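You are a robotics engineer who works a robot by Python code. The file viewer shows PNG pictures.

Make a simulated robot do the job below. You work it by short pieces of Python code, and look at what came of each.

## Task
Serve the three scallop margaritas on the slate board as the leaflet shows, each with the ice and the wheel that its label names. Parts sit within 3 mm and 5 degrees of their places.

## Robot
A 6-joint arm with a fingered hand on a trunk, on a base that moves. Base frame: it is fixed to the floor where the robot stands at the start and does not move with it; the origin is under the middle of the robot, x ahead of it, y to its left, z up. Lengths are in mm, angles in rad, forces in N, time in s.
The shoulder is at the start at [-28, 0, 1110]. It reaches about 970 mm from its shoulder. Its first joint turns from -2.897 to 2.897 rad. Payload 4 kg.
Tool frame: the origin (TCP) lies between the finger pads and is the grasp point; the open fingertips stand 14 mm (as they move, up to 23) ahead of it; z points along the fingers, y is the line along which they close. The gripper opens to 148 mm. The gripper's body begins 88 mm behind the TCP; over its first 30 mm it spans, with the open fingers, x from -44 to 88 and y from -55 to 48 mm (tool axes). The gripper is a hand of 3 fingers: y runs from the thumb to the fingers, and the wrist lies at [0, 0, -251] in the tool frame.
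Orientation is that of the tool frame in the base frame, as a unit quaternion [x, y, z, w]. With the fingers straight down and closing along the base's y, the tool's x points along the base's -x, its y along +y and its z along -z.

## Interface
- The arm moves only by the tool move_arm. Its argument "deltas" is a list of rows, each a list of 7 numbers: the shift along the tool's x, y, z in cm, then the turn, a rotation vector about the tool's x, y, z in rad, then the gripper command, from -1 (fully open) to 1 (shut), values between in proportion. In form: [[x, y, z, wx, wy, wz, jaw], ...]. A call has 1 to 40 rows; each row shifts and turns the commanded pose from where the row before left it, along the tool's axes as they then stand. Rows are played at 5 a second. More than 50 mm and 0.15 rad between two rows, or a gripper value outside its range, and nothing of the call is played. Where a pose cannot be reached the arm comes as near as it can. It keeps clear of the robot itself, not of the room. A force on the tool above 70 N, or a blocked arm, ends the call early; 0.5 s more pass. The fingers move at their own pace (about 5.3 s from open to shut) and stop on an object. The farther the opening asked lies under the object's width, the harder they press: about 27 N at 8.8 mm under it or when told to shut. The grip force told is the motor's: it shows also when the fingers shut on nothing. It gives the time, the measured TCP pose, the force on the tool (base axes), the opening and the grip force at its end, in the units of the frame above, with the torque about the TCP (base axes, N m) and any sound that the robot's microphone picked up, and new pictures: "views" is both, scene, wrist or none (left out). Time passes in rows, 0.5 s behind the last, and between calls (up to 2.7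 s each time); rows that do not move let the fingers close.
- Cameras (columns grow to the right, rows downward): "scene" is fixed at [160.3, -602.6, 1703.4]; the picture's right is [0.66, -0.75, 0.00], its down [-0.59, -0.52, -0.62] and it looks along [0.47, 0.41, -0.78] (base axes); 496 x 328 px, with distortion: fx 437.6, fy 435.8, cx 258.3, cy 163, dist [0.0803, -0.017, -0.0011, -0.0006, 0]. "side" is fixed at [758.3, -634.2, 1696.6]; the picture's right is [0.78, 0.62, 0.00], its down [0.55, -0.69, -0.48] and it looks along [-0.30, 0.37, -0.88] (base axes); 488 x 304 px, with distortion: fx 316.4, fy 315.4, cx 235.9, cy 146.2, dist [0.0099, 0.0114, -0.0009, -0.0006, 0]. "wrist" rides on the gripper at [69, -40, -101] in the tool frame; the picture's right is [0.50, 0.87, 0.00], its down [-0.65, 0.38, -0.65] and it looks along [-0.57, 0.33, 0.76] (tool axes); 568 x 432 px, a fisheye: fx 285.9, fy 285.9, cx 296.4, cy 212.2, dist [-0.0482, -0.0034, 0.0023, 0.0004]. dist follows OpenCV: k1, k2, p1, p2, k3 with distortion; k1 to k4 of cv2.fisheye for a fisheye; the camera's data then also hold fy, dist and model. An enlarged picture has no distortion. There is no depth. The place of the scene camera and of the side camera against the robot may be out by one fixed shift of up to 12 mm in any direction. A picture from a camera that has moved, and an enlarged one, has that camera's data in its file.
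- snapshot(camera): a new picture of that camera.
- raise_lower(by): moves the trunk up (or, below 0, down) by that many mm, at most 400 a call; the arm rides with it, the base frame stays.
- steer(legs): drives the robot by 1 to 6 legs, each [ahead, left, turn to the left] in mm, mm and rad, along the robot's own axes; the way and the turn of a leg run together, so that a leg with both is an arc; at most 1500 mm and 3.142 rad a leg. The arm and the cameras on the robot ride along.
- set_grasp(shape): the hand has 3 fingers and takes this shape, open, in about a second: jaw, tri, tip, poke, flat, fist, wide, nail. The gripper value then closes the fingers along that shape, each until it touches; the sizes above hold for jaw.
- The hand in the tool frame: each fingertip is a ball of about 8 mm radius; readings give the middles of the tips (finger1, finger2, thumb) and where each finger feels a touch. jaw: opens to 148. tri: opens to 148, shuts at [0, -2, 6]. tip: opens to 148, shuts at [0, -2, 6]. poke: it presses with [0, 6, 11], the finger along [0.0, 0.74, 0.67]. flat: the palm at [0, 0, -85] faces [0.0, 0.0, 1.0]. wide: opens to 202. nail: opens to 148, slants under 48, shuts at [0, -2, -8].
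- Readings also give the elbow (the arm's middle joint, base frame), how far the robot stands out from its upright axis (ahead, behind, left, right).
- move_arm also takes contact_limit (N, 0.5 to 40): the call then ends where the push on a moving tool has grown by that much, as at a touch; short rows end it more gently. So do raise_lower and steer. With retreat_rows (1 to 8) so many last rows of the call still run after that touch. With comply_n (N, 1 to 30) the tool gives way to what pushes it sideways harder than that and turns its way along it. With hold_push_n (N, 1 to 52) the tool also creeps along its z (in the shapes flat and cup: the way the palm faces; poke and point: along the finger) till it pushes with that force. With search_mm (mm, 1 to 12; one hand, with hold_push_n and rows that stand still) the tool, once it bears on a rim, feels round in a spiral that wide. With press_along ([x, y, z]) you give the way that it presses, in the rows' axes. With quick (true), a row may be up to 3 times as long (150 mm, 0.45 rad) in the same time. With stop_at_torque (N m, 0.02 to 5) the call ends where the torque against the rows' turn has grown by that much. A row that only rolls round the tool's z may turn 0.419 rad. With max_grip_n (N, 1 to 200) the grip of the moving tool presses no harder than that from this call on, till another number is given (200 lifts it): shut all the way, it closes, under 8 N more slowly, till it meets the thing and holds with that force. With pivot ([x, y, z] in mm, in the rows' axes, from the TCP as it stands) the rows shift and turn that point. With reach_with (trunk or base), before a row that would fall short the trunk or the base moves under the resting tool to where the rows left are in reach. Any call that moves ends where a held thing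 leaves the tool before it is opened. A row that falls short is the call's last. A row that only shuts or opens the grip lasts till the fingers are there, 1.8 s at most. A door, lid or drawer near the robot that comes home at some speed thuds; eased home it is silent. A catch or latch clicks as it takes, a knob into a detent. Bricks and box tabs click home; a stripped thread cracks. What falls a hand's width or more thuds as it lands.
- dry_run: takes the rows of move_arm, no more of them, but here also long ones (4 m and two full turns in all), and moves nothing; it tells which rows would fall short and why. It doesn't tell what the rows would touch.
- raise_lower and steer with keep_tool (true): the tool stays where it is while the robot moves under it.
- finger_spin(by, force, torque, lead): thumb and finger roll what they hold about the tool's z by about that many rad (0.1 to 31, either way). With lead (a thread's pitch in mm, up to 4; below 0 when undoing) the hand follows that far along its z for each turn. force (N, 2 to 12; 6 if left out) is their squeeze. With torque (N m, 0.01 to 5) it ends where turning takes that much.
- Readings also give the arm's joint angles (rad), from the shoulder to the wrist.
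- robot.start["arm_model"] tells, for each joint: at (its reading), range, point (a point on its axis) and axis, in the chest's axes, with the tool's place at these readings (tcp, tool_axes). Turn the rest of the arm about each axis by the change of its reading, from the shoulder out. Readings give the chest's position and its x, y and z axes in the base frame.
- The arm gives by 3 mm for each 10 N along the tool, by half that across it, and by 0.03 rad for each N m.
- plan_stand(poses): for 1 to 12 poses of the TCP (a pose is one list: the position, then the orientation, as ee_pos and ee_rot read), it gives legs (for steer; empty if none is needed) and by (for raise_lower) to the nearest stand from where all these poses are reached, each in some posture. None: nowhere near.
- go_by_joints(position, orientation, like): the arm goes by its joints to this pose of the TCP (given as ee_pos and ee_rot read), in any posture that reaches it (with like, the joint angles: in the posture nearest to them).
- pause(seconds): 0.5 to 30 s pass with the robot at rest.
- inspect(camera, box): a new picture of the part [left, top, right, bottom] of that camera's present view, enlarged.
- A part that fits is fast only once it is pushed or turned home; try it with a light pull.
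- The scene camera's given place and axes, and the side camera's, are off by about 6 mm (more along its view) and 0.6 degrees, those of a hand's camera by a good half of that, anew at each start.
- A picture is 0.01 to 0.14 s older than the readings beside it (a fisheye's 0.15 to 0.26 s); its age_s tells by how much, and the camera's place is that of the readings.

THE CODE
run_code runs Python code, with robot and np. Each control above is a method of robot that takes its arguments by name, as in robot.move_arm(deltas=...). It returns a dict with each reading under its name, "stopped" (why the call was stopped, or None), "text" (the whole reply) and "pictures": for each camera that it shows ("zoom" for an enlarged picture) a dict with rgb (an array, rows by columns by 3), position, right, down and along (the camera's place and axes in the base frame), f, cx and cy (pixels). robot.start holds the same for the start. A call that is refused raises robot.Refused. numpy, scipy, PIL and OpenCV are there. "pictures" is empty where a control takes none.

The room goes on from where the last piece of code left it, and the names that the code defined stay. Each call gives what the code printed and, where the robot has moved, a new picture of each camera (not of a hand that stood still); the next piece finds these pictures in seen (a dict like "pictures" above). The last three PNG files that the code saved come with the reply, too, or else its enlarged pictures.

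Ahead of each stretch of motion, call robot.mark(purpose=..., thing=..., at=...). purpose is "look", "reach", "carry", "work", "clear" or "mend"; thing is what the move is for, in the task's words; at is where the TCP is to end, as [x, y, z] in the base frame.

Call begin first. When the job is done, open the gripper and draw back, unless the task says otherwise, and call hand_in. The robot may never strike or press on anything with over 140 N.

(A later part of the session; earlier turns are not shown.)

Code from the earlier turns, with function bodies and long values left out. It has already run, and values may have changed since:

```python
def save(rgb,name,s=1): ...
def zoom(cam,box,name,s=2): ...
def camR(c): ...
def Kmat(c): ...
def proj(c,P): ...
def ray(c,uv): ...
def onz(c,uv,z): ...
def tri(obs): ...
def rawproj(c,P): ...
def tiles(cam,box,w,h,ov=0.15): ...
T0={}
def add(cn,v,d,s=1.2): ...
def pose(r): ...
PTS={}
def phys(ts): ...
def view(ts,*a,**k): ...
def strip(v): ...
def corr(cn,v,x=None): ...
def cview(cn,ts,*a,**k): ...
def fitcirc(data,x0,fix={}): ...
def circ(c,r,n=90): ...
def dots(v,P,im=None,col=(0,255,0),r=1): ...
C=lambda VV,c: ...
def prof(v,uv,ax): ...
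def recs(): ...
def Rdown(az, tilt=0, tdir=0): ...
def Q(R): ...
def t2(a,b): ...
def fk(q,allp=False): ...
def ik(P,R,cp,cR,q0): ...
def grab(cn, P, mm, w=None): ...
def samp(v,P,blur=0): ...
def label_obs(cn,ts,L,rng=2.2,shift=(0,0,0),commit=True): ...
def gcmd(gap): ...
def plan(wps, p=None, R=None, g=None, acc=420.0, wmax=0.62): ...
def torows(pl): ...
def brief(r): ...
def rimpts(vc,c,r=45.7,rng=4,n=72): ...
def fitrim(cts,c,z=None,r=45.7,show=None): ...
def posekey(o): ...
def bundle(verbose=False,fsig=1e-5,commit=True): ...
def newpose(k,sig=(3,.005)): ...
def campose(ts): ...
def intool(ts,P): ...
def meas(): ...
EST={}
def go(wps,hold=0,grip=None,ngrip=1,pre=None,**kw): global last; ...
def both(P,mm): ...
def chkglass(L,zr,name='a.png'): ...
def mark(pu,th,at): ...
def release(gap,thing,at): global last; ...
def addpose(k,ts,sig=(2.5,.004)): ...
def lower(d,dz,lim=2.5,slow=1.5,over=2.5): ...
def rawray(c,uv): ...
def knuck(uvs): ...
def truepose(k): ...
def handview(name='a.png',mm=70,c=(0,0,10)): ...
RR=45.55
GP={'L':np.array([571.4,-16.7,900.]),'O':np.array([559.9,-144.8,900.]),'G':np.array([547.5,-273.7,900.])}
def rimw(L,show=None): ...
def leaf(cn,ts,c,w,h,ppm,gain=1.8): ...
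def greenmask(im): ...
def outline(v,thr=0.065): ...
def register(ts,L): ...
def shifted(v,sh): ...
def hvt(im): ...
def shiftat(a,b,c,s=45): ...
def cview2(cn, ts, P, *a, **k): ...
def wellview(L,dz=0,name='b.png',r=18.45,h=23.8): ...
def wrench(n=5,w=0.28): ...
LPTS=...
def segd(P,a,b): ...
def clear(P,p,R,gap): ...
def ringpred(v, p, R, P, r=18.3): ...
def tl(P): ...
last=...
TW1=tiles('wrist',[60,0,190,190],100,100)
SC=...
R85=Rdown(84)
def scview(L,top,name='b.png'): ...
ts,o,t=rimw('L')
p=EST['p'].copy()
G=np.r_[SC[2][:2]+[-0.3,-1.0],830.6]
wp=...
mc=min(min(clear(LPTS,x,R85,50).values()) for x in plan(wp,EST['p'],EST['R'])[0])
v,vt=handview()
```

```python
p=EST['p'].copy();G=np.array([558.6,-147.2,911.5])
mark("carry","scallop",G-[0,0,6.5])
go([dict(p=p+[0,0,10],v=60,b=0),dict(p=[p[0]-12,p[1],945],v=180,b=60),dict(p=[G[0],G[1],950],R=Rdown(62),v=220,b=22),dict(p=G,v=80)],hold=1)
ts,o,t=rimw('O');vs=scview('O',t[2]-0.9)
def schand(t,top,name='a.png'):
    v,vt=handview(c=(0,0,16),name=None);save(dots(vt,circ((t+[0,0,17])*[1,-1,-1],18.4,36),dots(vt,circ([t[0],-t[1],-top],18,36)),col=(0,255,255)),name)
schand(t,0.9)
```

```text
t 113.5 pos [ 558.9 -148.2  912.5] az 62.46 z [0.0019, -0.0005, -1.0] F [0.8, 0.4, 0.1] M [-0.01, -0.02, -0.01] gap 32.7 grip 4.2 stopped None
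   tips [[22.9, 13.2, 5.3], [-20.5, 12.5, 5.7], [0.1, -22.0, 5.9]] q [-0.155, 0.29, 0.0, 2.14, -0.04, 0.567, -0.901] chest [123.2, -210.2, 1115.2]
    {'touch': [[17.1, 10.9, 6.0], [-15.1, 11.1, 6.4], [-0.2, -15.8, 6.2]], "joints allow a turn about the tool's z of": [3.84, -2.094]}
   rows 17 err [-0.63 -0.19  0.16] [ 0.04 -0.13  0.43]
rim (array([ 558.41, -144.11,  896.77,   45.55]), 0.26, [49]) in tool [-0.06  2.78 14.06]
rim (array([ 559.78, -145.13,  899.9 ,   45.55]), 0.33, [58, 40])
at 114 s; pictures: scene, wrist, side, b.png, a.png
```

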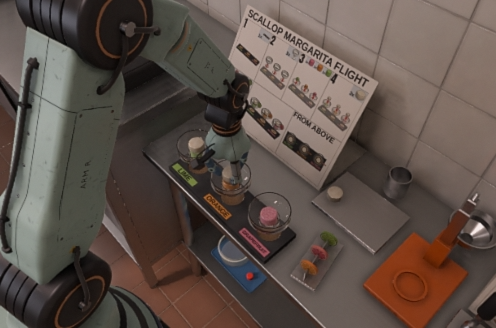

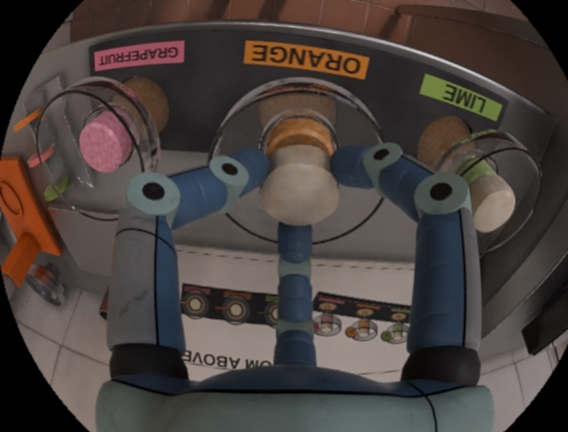

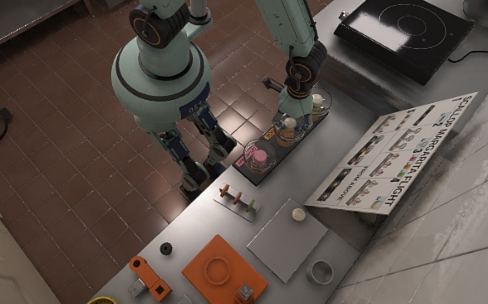

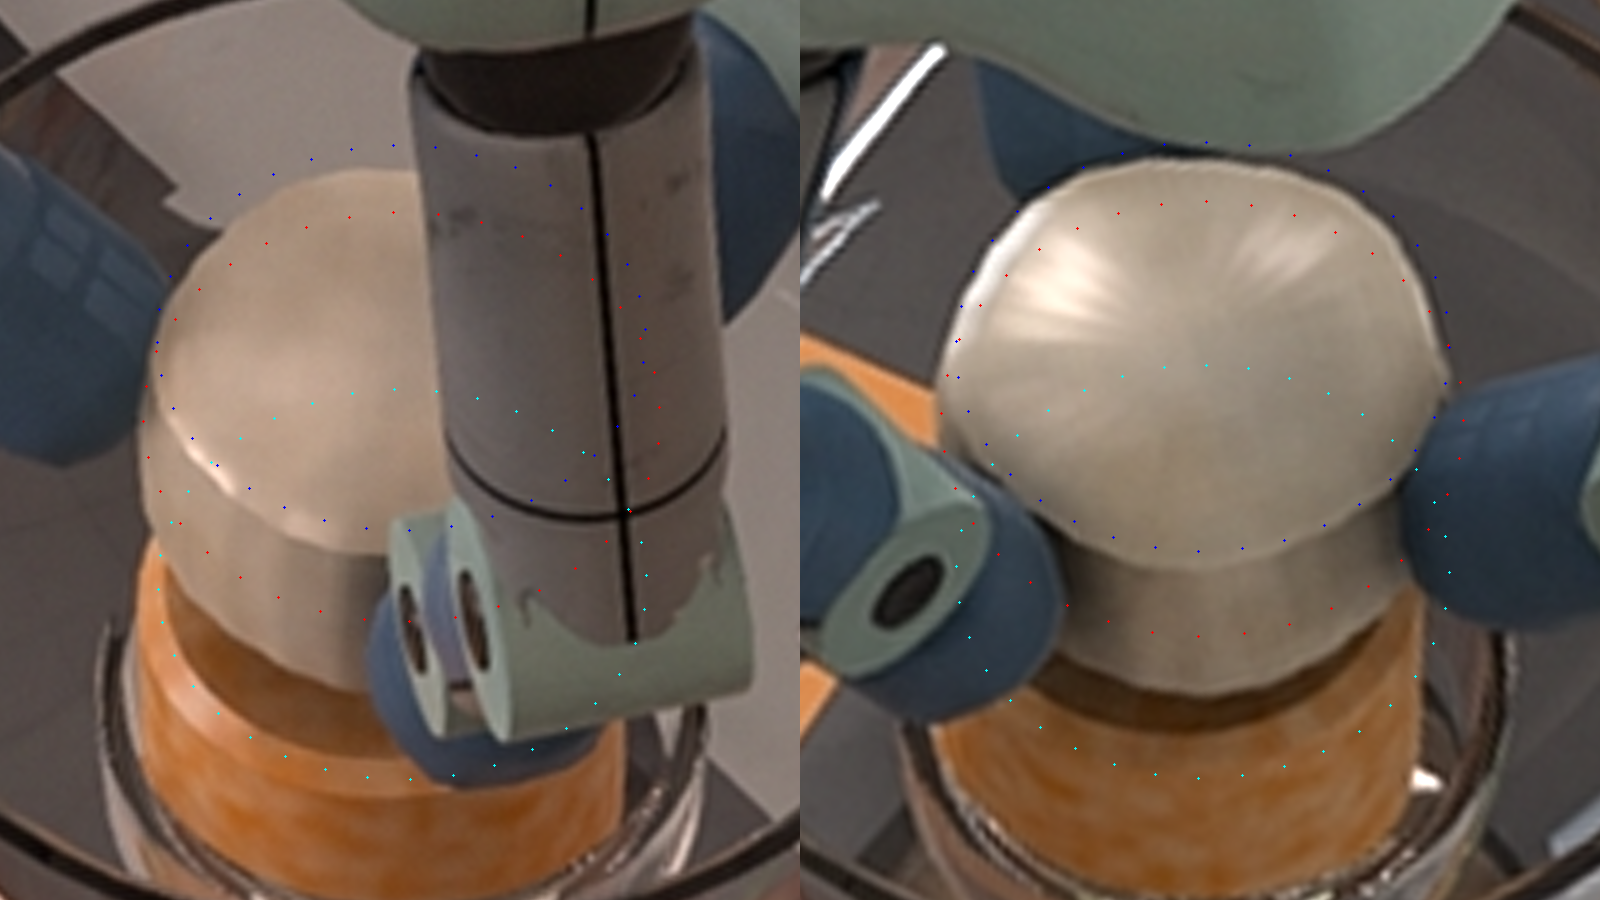

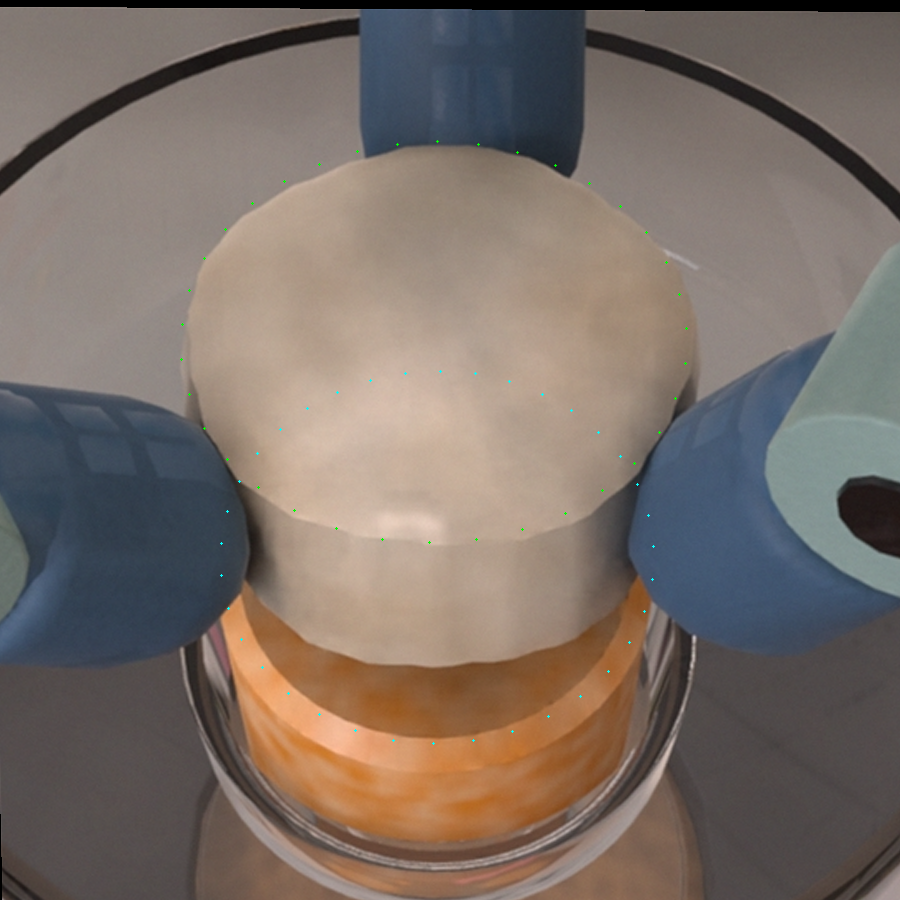

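```python
tw=tiles('wrist',[20,55,185,235],120,120);oP=fitrim([('wrist',tw)],GP['G']+[-1,0,-2],r=RR);print(oP)
x=cview2('wrist',tw,oP[0][:3]-[0,0,17],70,(800,800),gain=1.6);save(dots(x,circ(oP[0][:3]-[0,0,17.5],18.4,36),col=(0,0,255)),'c.png')
lower([0,0],7.5,lim=2.2,slow=1.2,over=1.0)
ts,o,t=rimw('O');vs=scview('O',3.7)
```

```text
(array([ 545.78, -273.15,  896.41,   45.55]), 0.3, [50])
t 115.2 pos [ 559.  -148.3  905.9] az 62.46 z [0.0044, 0.001, -1.0] F [0.8, -0.3, 0.8] M [0.03, 0.0, -0.02] gap 31.8 grip 4.1 stopped stopped in row 4: the force on the tool changed by as much as was asked; the commanded pose now lies on the row's line, as far along as the tool got
   tips [[21.9, 13.0, 5.5], [-22.2, 11.9, 5.6], [0.1, -22.0, 5.9]] q [-0.155, 0.307, 0.0, 2.143, -0.04, 0.546, -0.901] chest [123.1, -210.3, 1115.2]
    {'touch': [[16.5, 12.5, 5.5], [-16.2, 9.9, 6.1], [0.0, -16.4, 5.7]], "joints allow a turn about the tool's z of": [3.84, -2.094], 'stopped in row 4': "the force on the tool changed by as much as was asked; the commanded pose now lies on the row's line, as far along as the tool got"}
   rows 4 err [ 0.24 -0.52  2.23] [ 0.01 -0.21  0.28]
rim (array([ 559.2 , -144.94,  901.15,   45.55]), 0.15, [48]) in tool [0.25 2.5  3.53]
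rim (array([ 559.79, -145.16,  899.9 ,   45.55]), 0.38, [52, 36])
at 115 s; pictures: scene, wrist, side, c.png, b.png
```

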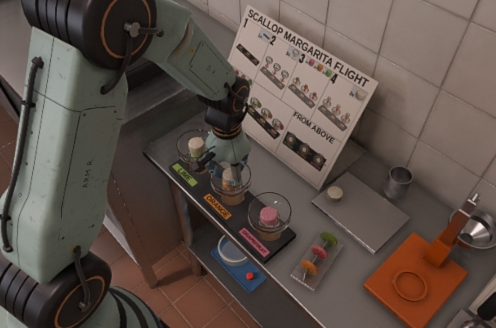

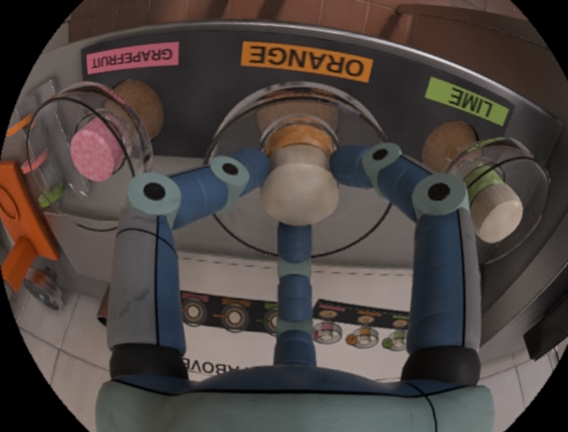

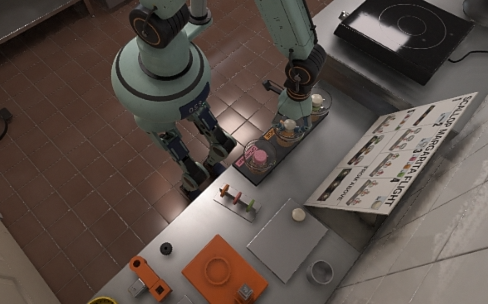

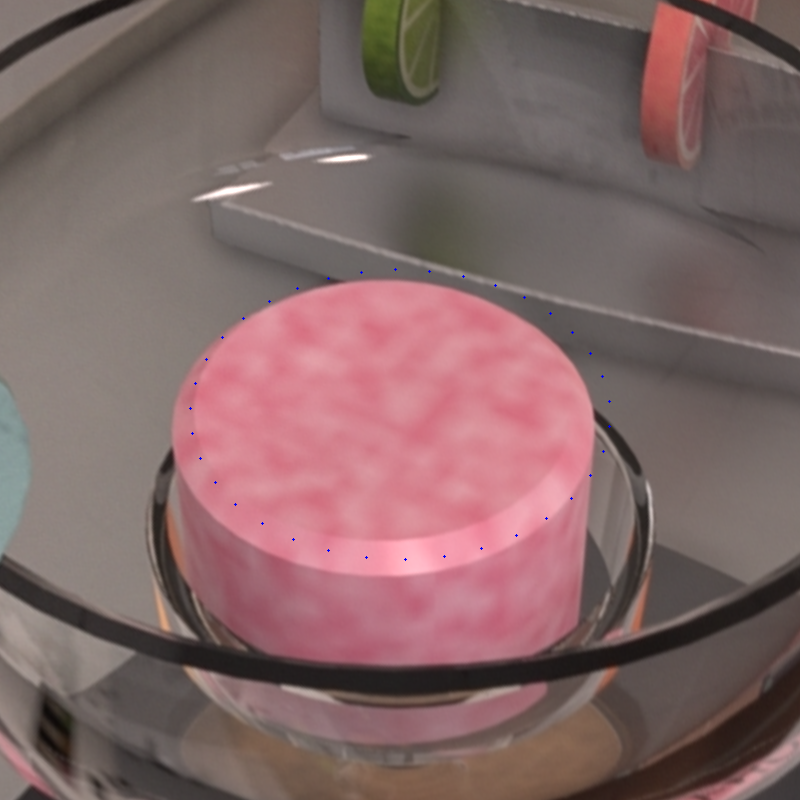

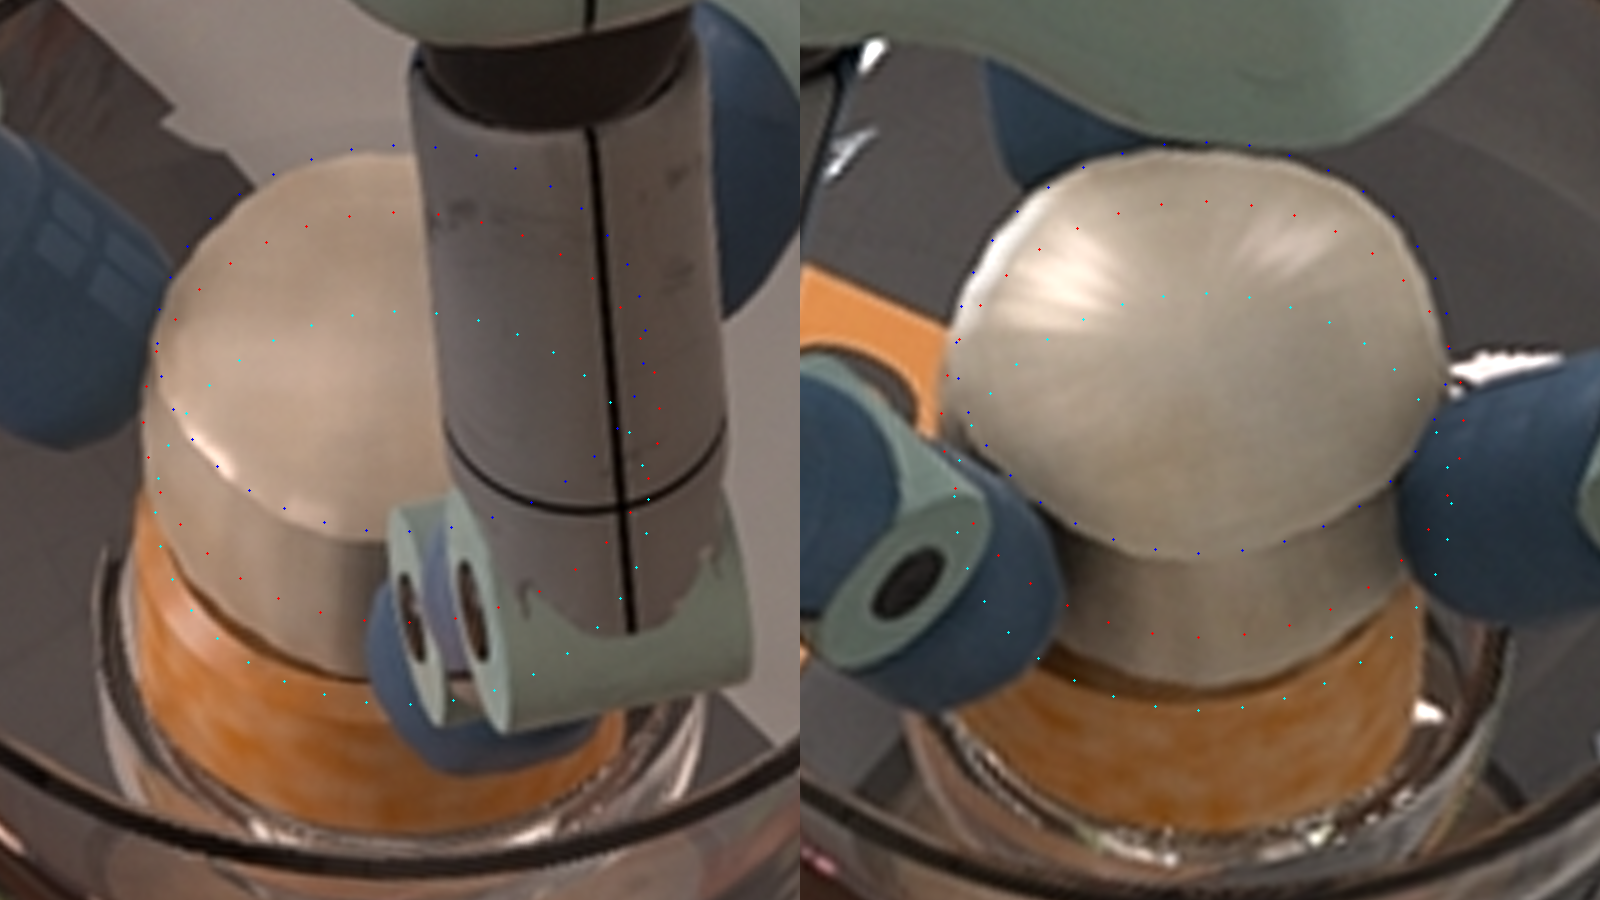

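```python
release(45,"scallop",EST['p'])
schand(t,0.9,'b.png')
tc=[x for x in last.get('touch',[]) if x is not None and np.hypot(x[0],x[1])<30];assert not tc,tc
p=EST['p'].copy();R58=Rdown(60);G=np.r_[SC[0][:2]+[-0.3,-0.3],830.2]
wp=[dict(p=p+[0.3,0.6,14],v=60,b=0),dict(p=[p[0],p[1],945],v=140,b=20),dict(p=[G[0]-25,G[1]-2,935],R=R58,g=gcmd(49),v=200,b=45),dict(p=G+[0,0,40],v=150,b=20),dict(p=G,v=70)]
cl=[clear(LPTS,x,R58,49) for x in plan(wp,EST['p'],EST['R'])[0]];mins={k:min(c[k] for c in cl) for k in cl[0]};print(mins);assert min(mins.values())>9
mark("reach","scallop",G)
go(wp,hold=1,grip=1,ngrip=2,max_grip_n=4)
v,vt=handview();save(dots(vt,circ([0,0,-0.6],18,36)),'a.png')
```

```text
t 116.1 pos [ 559.1 -148.3  905.6] az 62.46 z [0.0019, -0.0005, -1.0] F [0.2, -0.8, 0.3] M [-0.02, 0.01, 0.04] gap 44.6 grip 0.1 stopped None
   tips [[26.2, 16.3, 6.5], [-26.3, 15.4, 5.9], [1.0, -31.0, 5.5]] q [-0.155, 0.307, 0.0, 2.143, -0.042, 0.545, -0.901] chest [123.1, -210.3, 1115.2]
    {'mean force': [-0.05, -0.15, 0.58], "joints allow a turn about the tool's z of": [3.84, -2.094]}
{'f1': 13.0, 'f1L': 20.3, 'f2': 23.6, 'f2L': 29.0, 'th': 61.7, 'thL': 64.9, 'box': 11.4, 'cyl': 18.1, 'wrist': 52.7, 'cam': 109.6}
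t 120.7 pos [ 723.2 -330.4  830.2] az 59.87 z [-0.001, -0.0039, -1.0] F [-0.5, -0.1, 0.0] M [0.01, 0.03, -0.04] gap 32.0 grip 4.4 stopped None
   tips [[21.5, 12.0, 5.5], [-21.4, 13.4, 5.8], [0.4, -23.8, 5.9]] q [0.206, 0.775, 0.0, 1.475, 0.042, 0.75, -1.279] chest [123.1, -210.3, 1115.2]
    {'mean force': [-0.06, 0.03, 0.19], 'touch': [[15.6, 9.4, 5.5], [-15.7, 9.6, 6.6], [1.4, -17.7, 6.2]], "joints allow a turn about the tool's z of": [4.189, -1.745]}
   rows 18 err [-1.98 -0.22  0.04] [-0.15  0.03 -0.11]
at 121 s; pictures: scene, wrist, side, b.png, a.png
```

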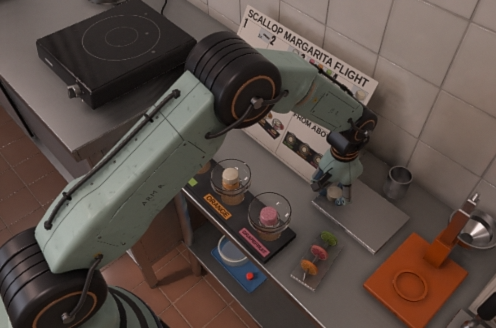

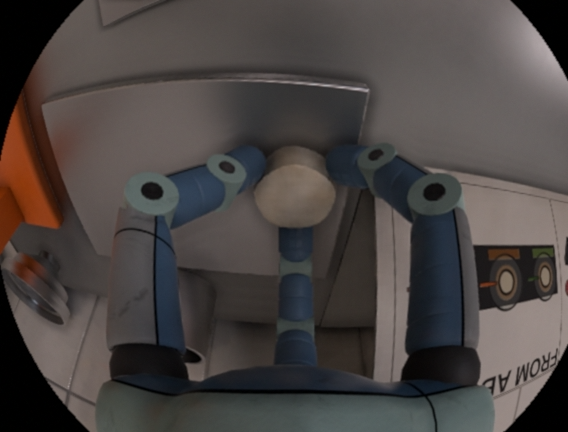

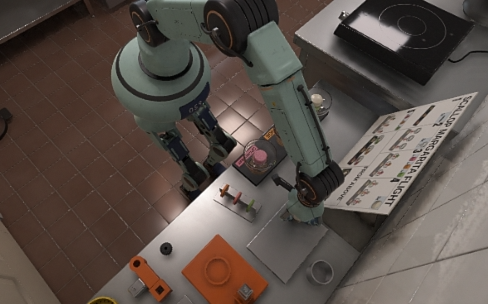

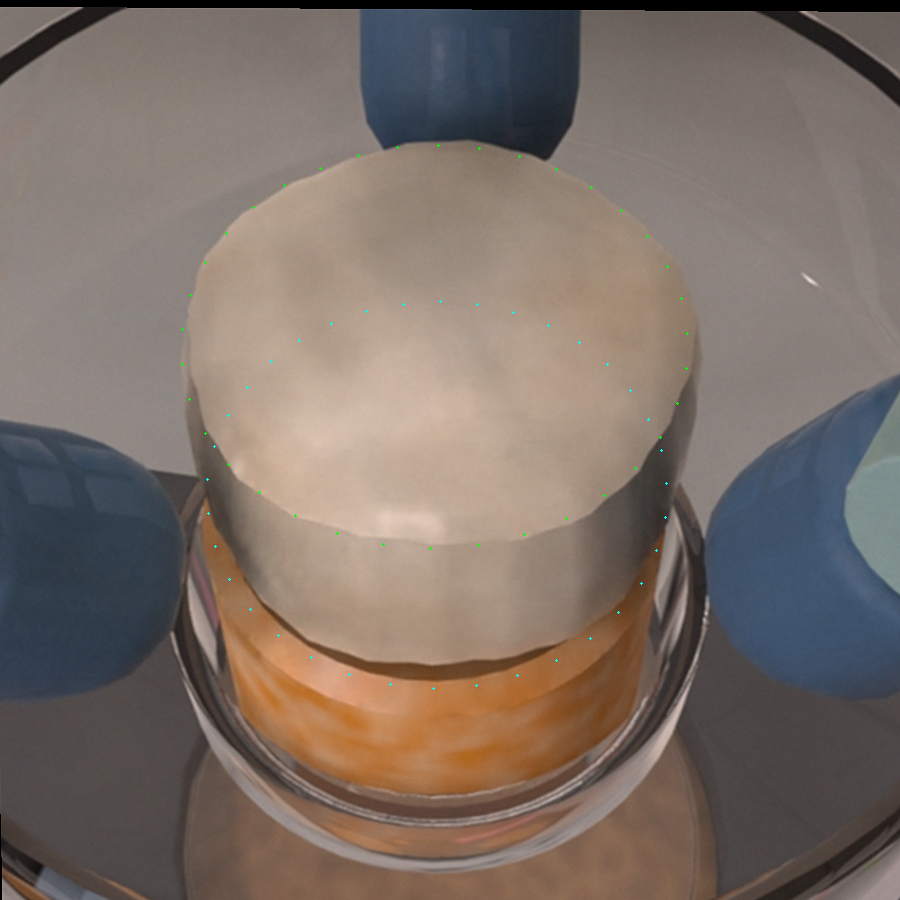

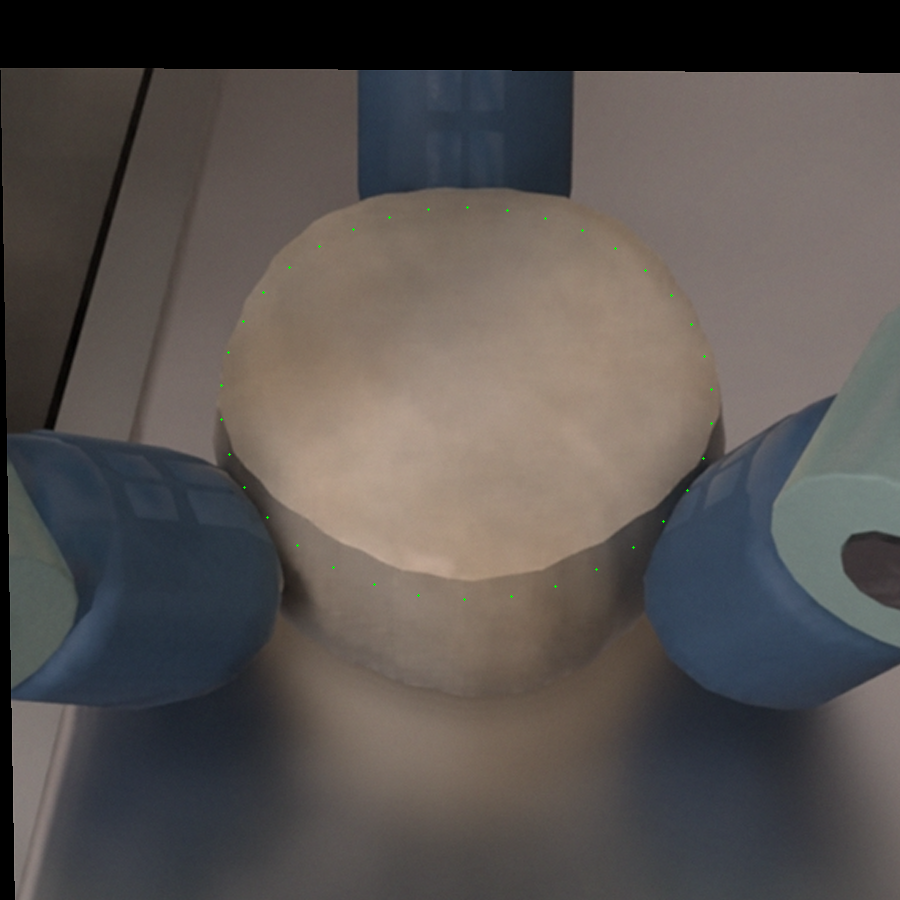

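```python
p=EST['p'].copy();G=np.array([546.3,-274.1,910])
mark("carry","scallop",G-[0,0,6])
go([dict(p=p+[0,0,10],v=60,b=0),dict(p=[p[0]-15,p[1]+3,943],v=170,b=50),dict(p=[G[0],G[1],946],R=Rdown(40),v=200,b=20),dict(p=G,v=80)],hold=1)
ts,o,t=rimw('G');vs=scview('G',11)
schand(t,-1.8)
```

```text
t 123.8 pos [ 546.7 -274.4  910.5] az 40.1 z [0.0017, 0.0036, -1.0] F [0.1, -0.8, 0.2] M [-0.01, -0.03, 0.01] gap 33.2 grip 3.8 stopped None
   tips [[21.5, 12.0, 5.5], [-20.8, 11.9, 6.6], [0.4, -23.8, 5.9]] q [0.168, 0.276, 0.0, 2.178, 0.051, 0.545, -0.908] chest [123.1, -210.3, 1115.2]
    {'touch': [[16.0, 9.0, 5.9], [-16.2, 9.6, 6.4], [1.0, -17.3, 6.0]], "joints allow a turn about the tool's z of": [3.84, -2.094]}
   rows 14 err [ 0.56  0.3  -0.36] [ 0.11 -0.12  0.09]
rim (array([ 547.28, -274.36,  900.14,   45.55]), 0.33, [53]) in tool [-1.05 -0.57  8.64]
rim (array([ 546.97, -274.38,  899.9 ,   45.55]), 0.36, [50, 35])
at 124 s; pictures: scene, wrist, side, b.png, a.png
```

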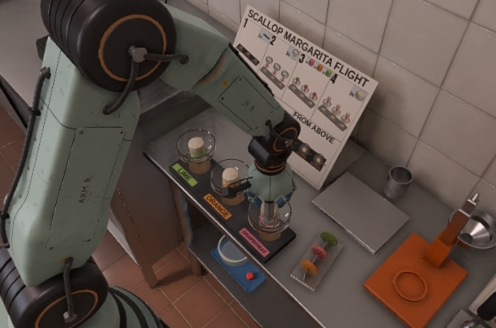

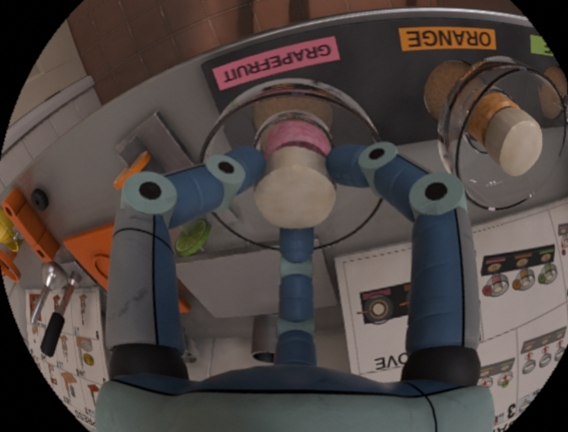

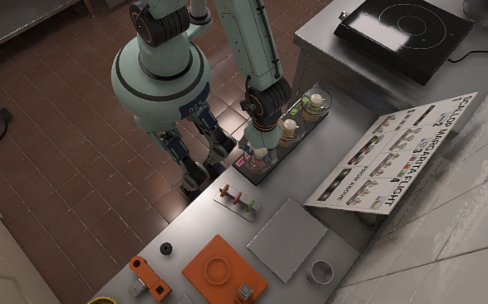

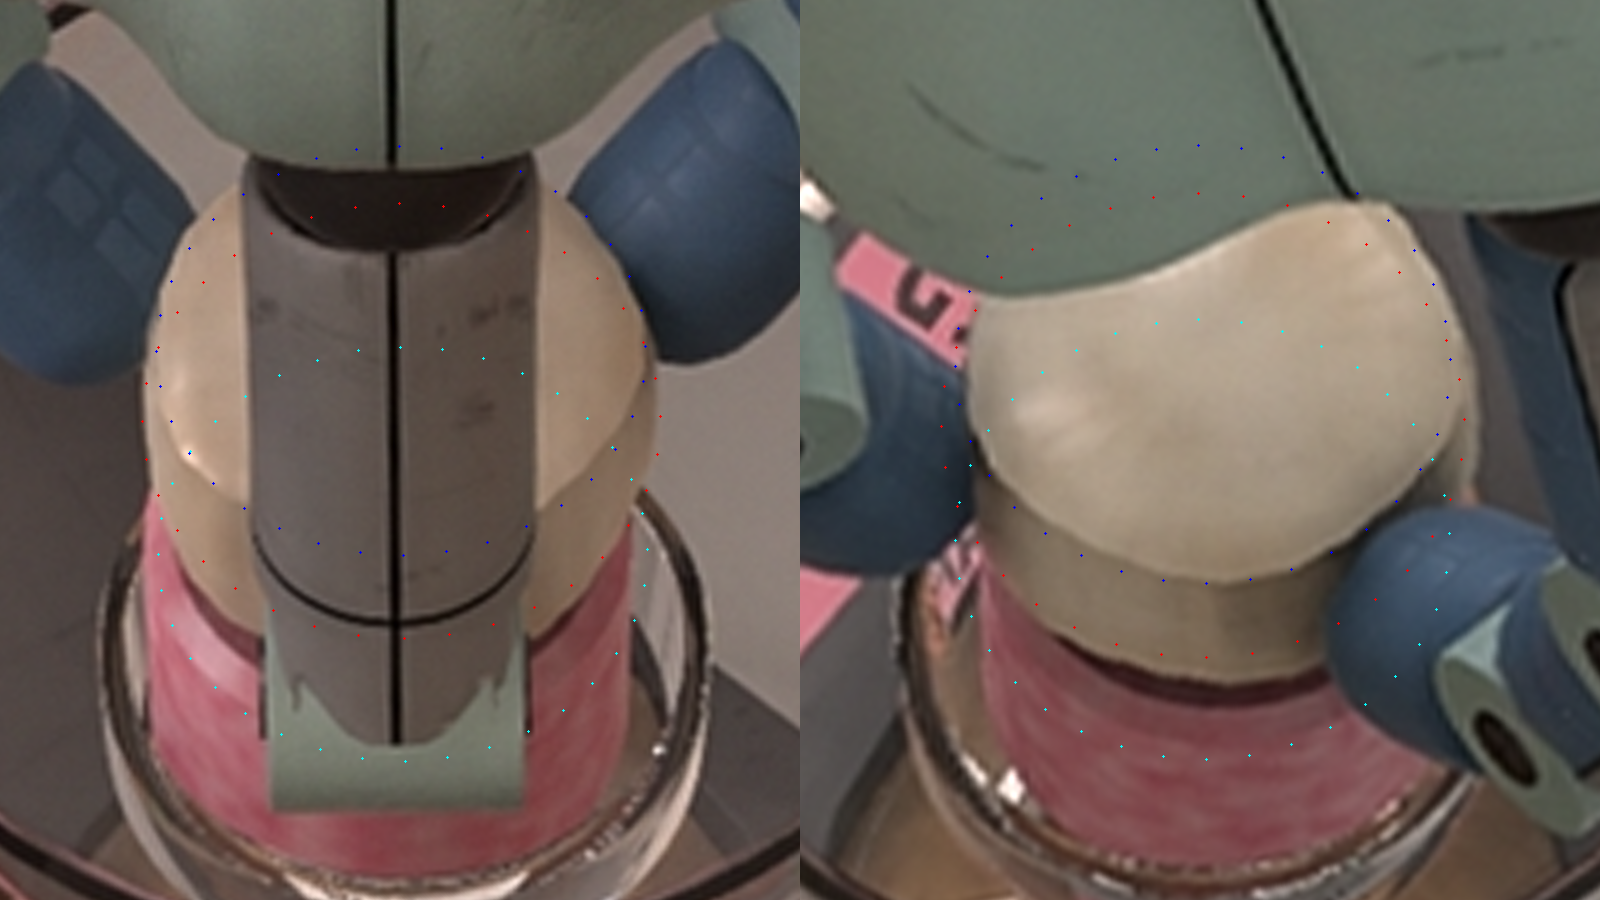

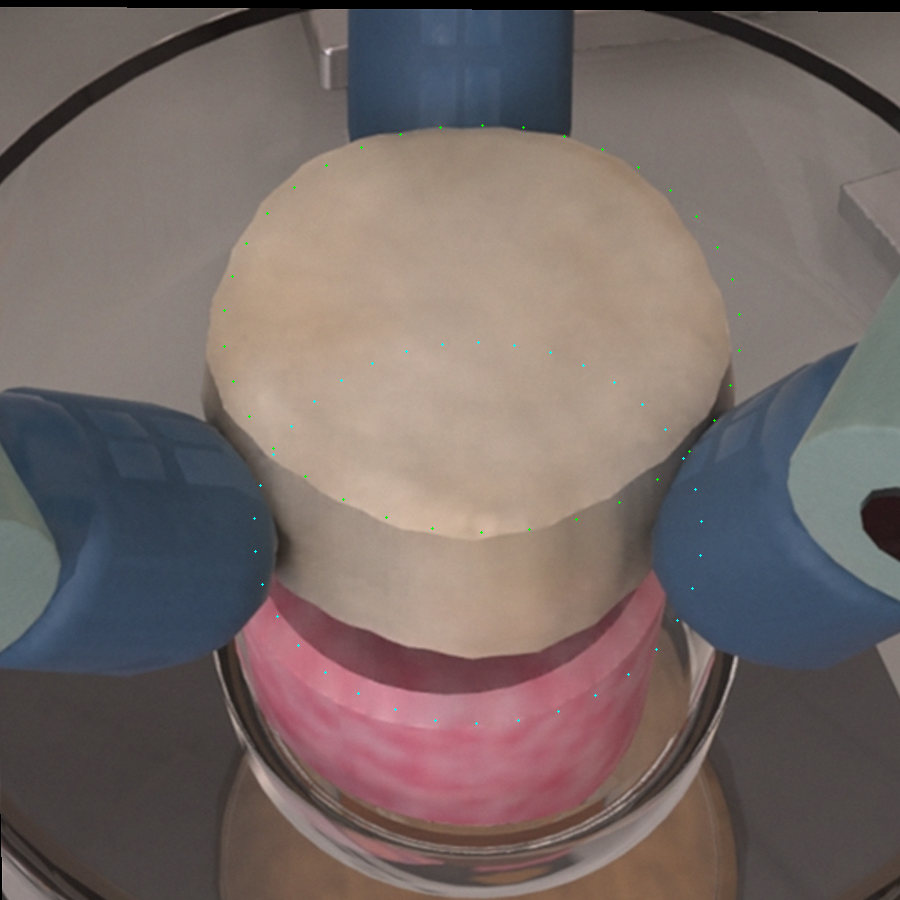

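```python
lower([-0.6,0],5.6,lim=2.2,slow=1.0,over=0.6)
ts,o,t=rimw('G');vs=scview('G',4.2)
for k in ('WO','WP','WG','F0','F1'): print(k,PTS[k])
fd=PTS['F1']-PTS['F0'];fd[2]=0;fd/=np.linalg.norm(fd);FA=np.degrees(np.arctan2(fd[1],fd[0]));print(FA)
d=PTS['RBL']-PTS['RFL'];print(np.degrees(np.arctan2(d[1],d[0])))
d=PTS['LBL']-PTS['GBR'];SA=np.degrees(np.arctan2(d[1],d[0]))-90;print(SA)
def wheelpts(c,az,r=20,th=5,n=36,tilt=0):
    a=np.radians(az);nn=np.array([np.cos(a),np.sin(a),0]);u=np.array([-np.sin(a),np.cos(a),0]);w=np.array([0,0,1.]);tt=np.radians(tilt)
    nn,w=nn*np.cos(tt)-w*np.sin(tt),w*np.cos(tt)+nn*np.sin(tt)
    s=np.linspace(0,2*np.pi,n,endpoint=False);ring=r*(np.cos(s)[:,None]*u+np.sin(s)[:,None]*w)
    return np.vstack([c+ring+nn*th/2,c+ring-nn*th/2])
WC={k:PTS[k]+2.5*fd for k in('WO','WP','WG')}
allw=np.vstack([wheelpts(c_,FA) for c_ in WC.values()])
x1=cview2('side',T0['side'],WC['WP'],140,(1400,1000),gain=1.3);x2=cview2('wrist',TW1,WC['WP'],150,(1400,1000),gain=1.6)
save(dots(x1,allw,col=(0,0,255)),'a.png');save(dots(x2,allw,col=(0,0,255)),'c.png')
```

```text
t 124.7 pos [ 545.9 -274.5  904. ] az 40.1 z [0.0017, 0.0036, -1.0] F [0.4, 0.1, -0.1] M [-0.01, 0.03, 0.02] gap 33.1 grip 4.0 stopped None
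   tips [[21.5, 12.0, 5.5], [-20.8, 11.9, 6.6], [0.4, -23.8, 5.9]] q [0.169, 0.288, 0.0, 2.182, 0.052, 0.527, -0.911] chest [123.1, -210.3, 1115.2]
    {'touch': [[16.3, 9.1, 6.2], [-15.5, 11.1, 5.2], [1.4, -18.0, 5.2]], "joints allow a turn about the tool's z of": [3.84, -2.094]}
   rows 3 err [-0.36  0.05  0.7 ] [ 0.11 -0.04  0.03]
rim (array([ 545.88, -273.85,  901.58,   45.55]), 0.22, [50]) in tool [-0.81  0.24  3.17]
rim (array([ 546.93, -274.45,  899.9 ,   45.55]), 0.41, [51, 40])
WO [ 523.1  -405.38  840.16]
WP [ 564.9  -400.33  840.11]
WG [ 605.89 -395.56  840.38]
F0 [ 507.52 -407.05  841.36]
F1 [ 625.77 -393.15  840.94]
6.7032950589290285
6.751138244482948
-5.274044976460743
at 125 s; pictures: scene, wrist, side, b.png, a.png, c.png
```

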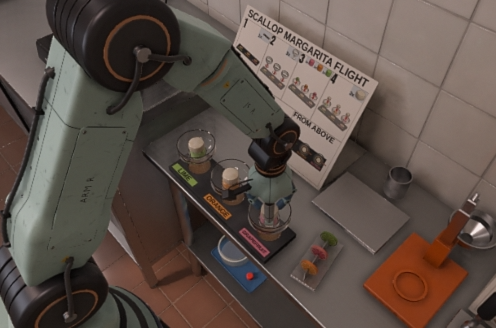

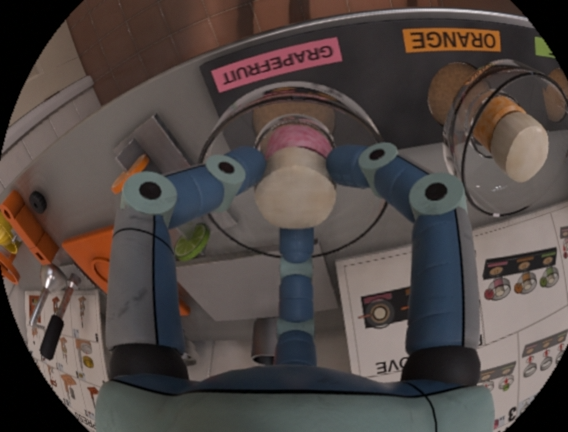

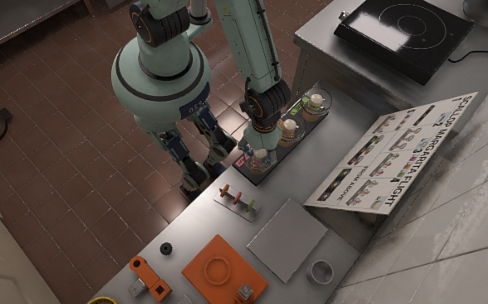

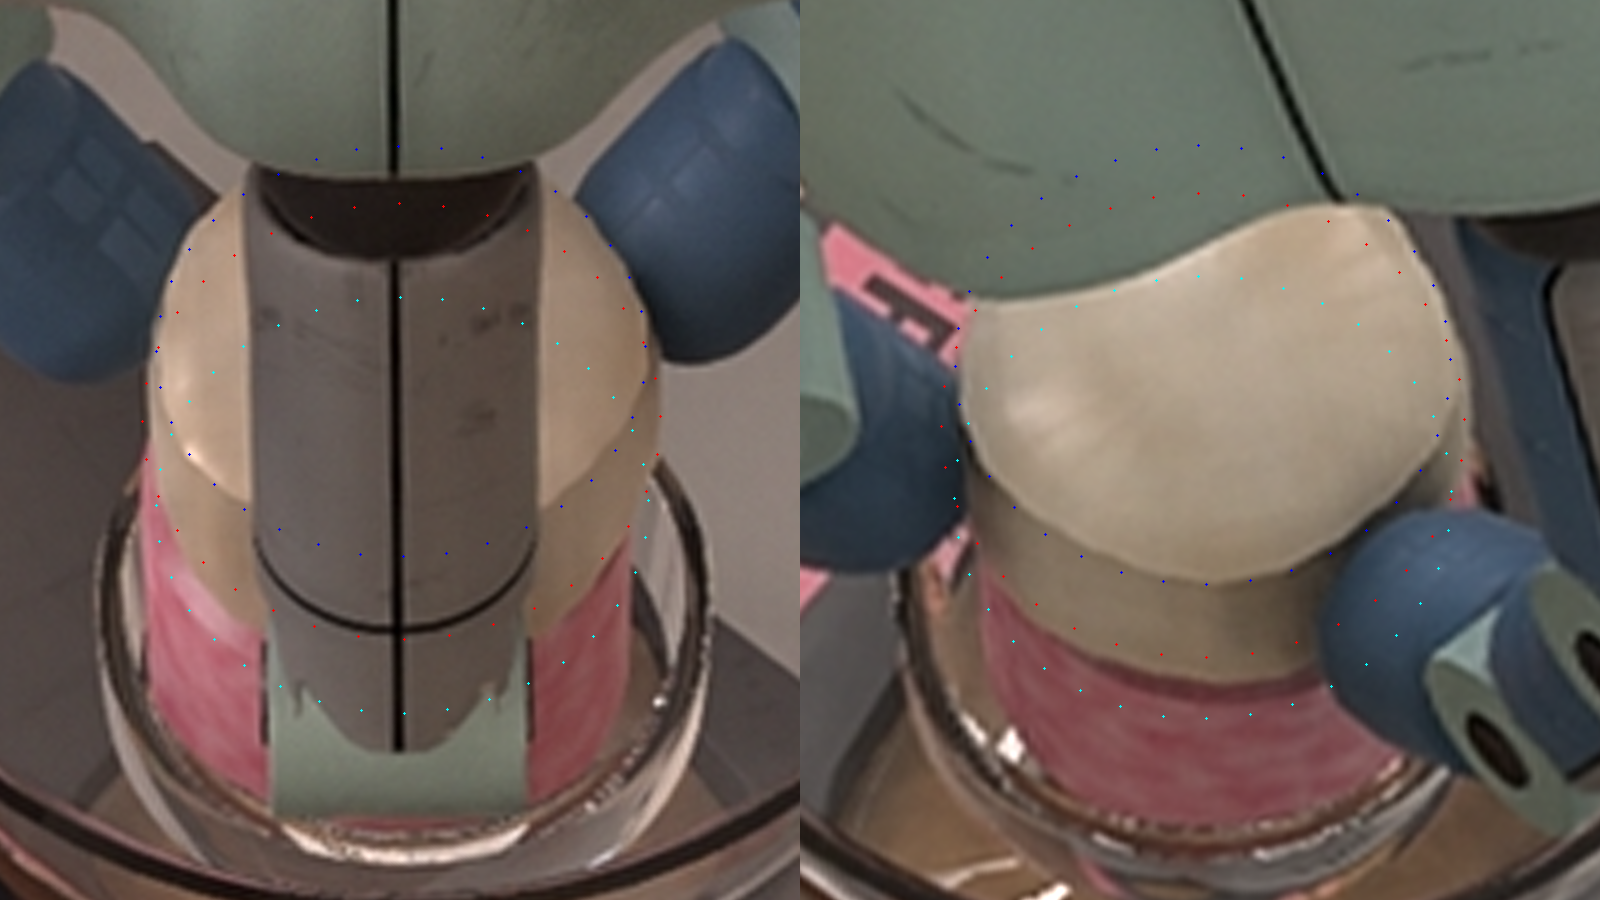

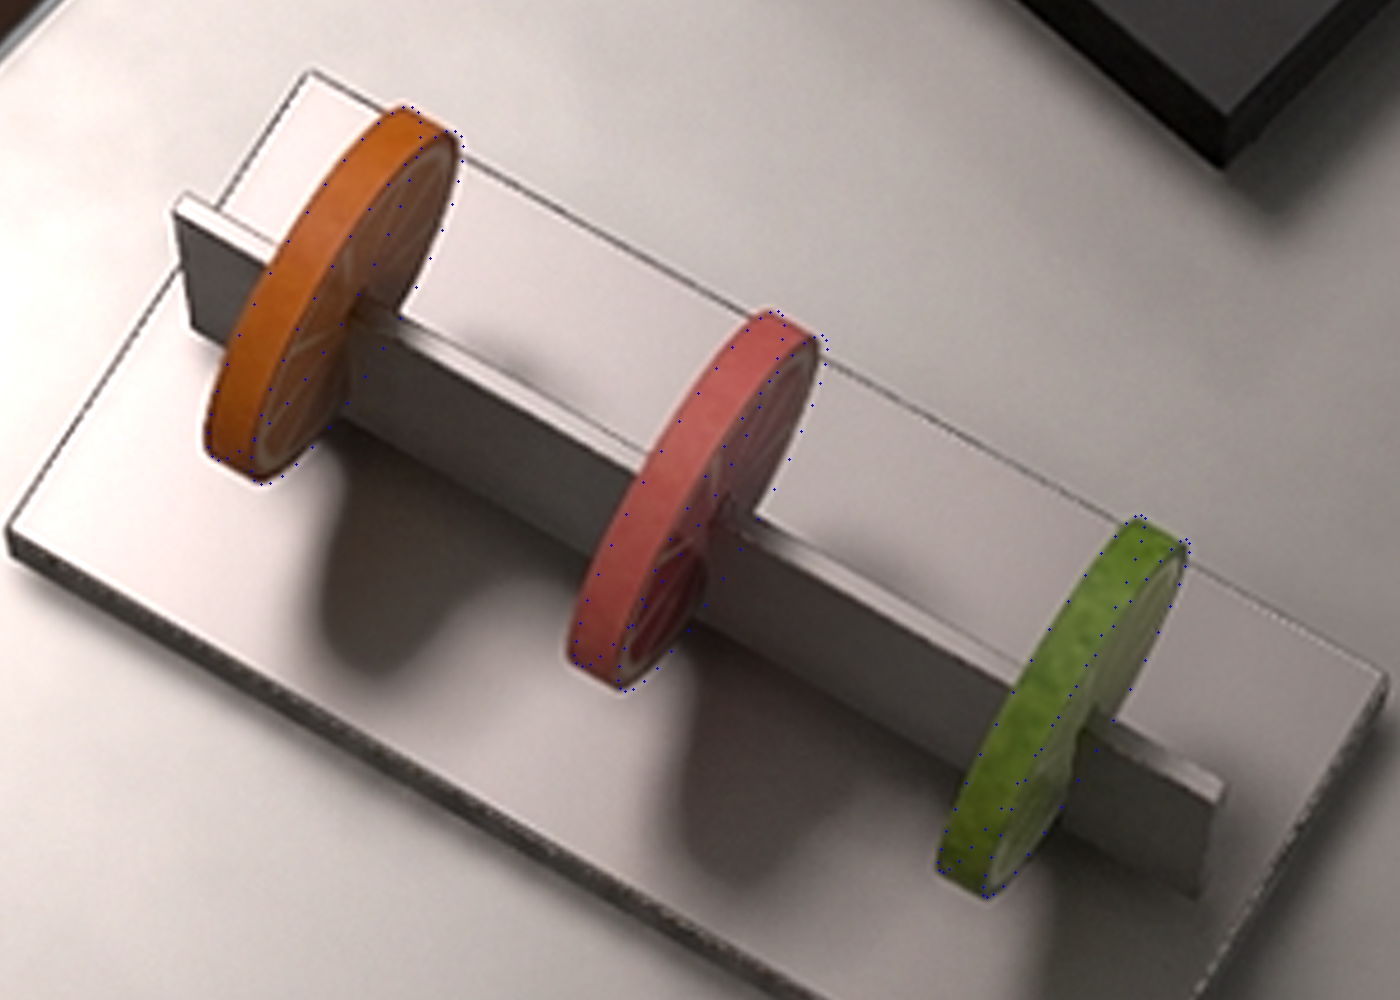

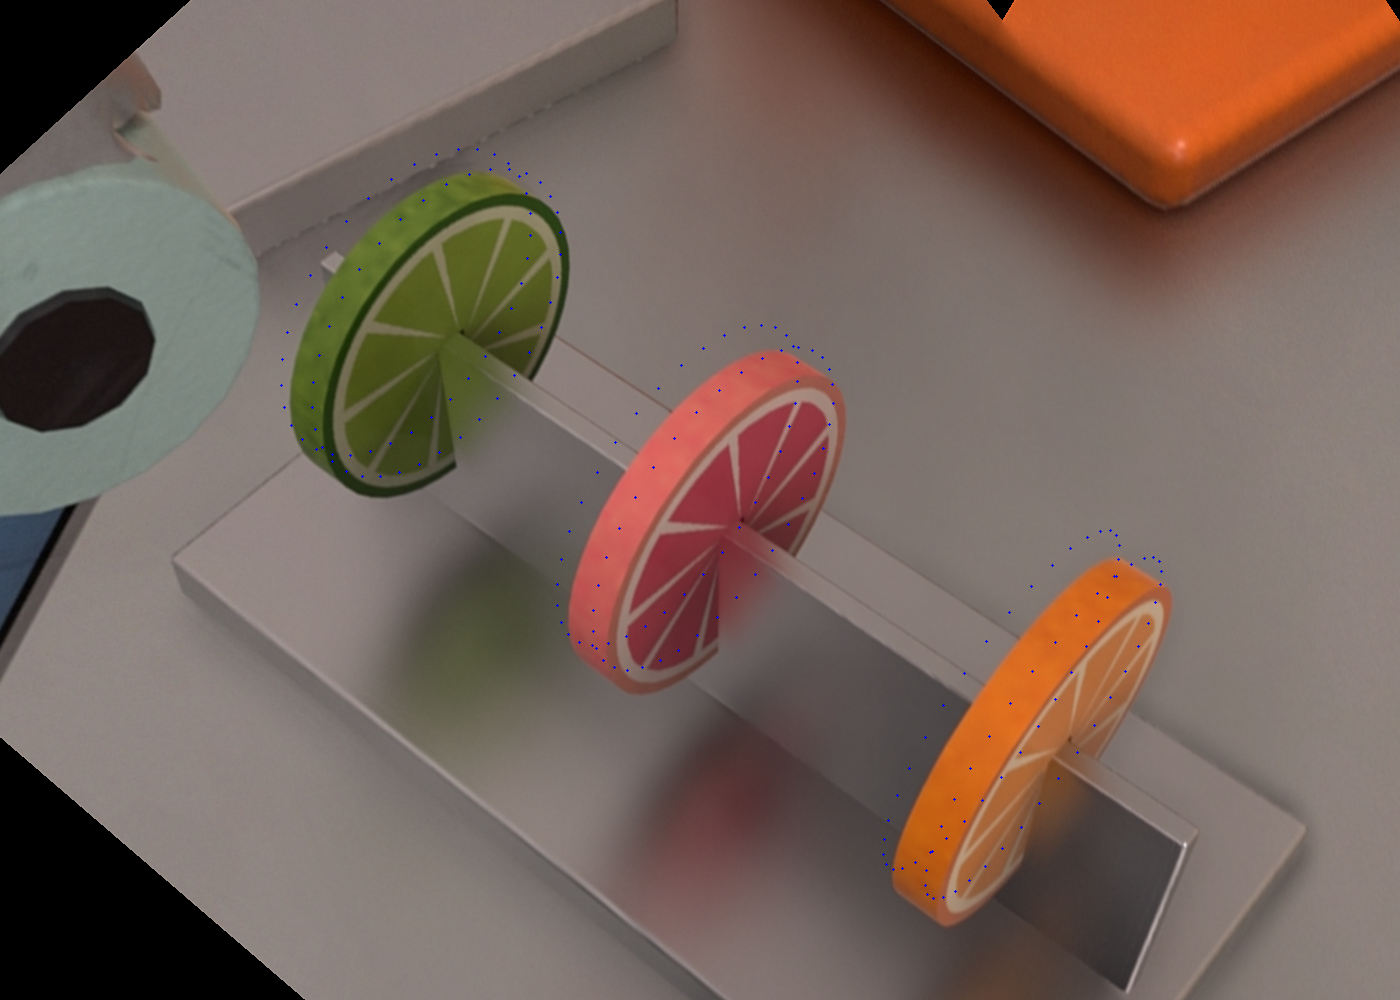

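```python
import inspect as _i
release(44,"scallop",EST['p']+[0,0,14])
print(last.get('touch'),last['fingertips'])
vs=scview('G',4)
```

```text
t 126.0 pos [ 545.9 -274.7  903.6] az 40.1 z [0.0017, 0.0036, -1.0] F [-0.1, -0.6, 1.6] M [-0.01, -0.03, -0.02] gap 41.2 grip 0.1 stopped None
   tips [[25.0, 13.8, 5.7], [-25.1, 15.5, 6.1], [0.2, -29.9, 6.2]] q [0.169, 0.29, 0.0, 2.182, 0.054, 0.525, -0.915] chest [123.1, -210.3, 1115.2]
    {'mean force': [0.0, -0.12, 0.28], 'touch': [[38.4, 22.4, 1.9], [-39.3, 23.6, 0.8], None], "joints allow a turn about the tool's z of": [3.84, -2.094]}
[[38.4, 22.4, 1.9], [-39.3, 23.6, 0.8], None] [[25.0, 13.8, 5.7], [-25.1, 15.5, 6.1], [0.2, -29.9, 6.2]]
rim (array([ 547.07, -273.76,  899.9 ,   45.55]), 0.36, [46, 34])
at 126 s; pictures: scene, wrist, side, b.png
```

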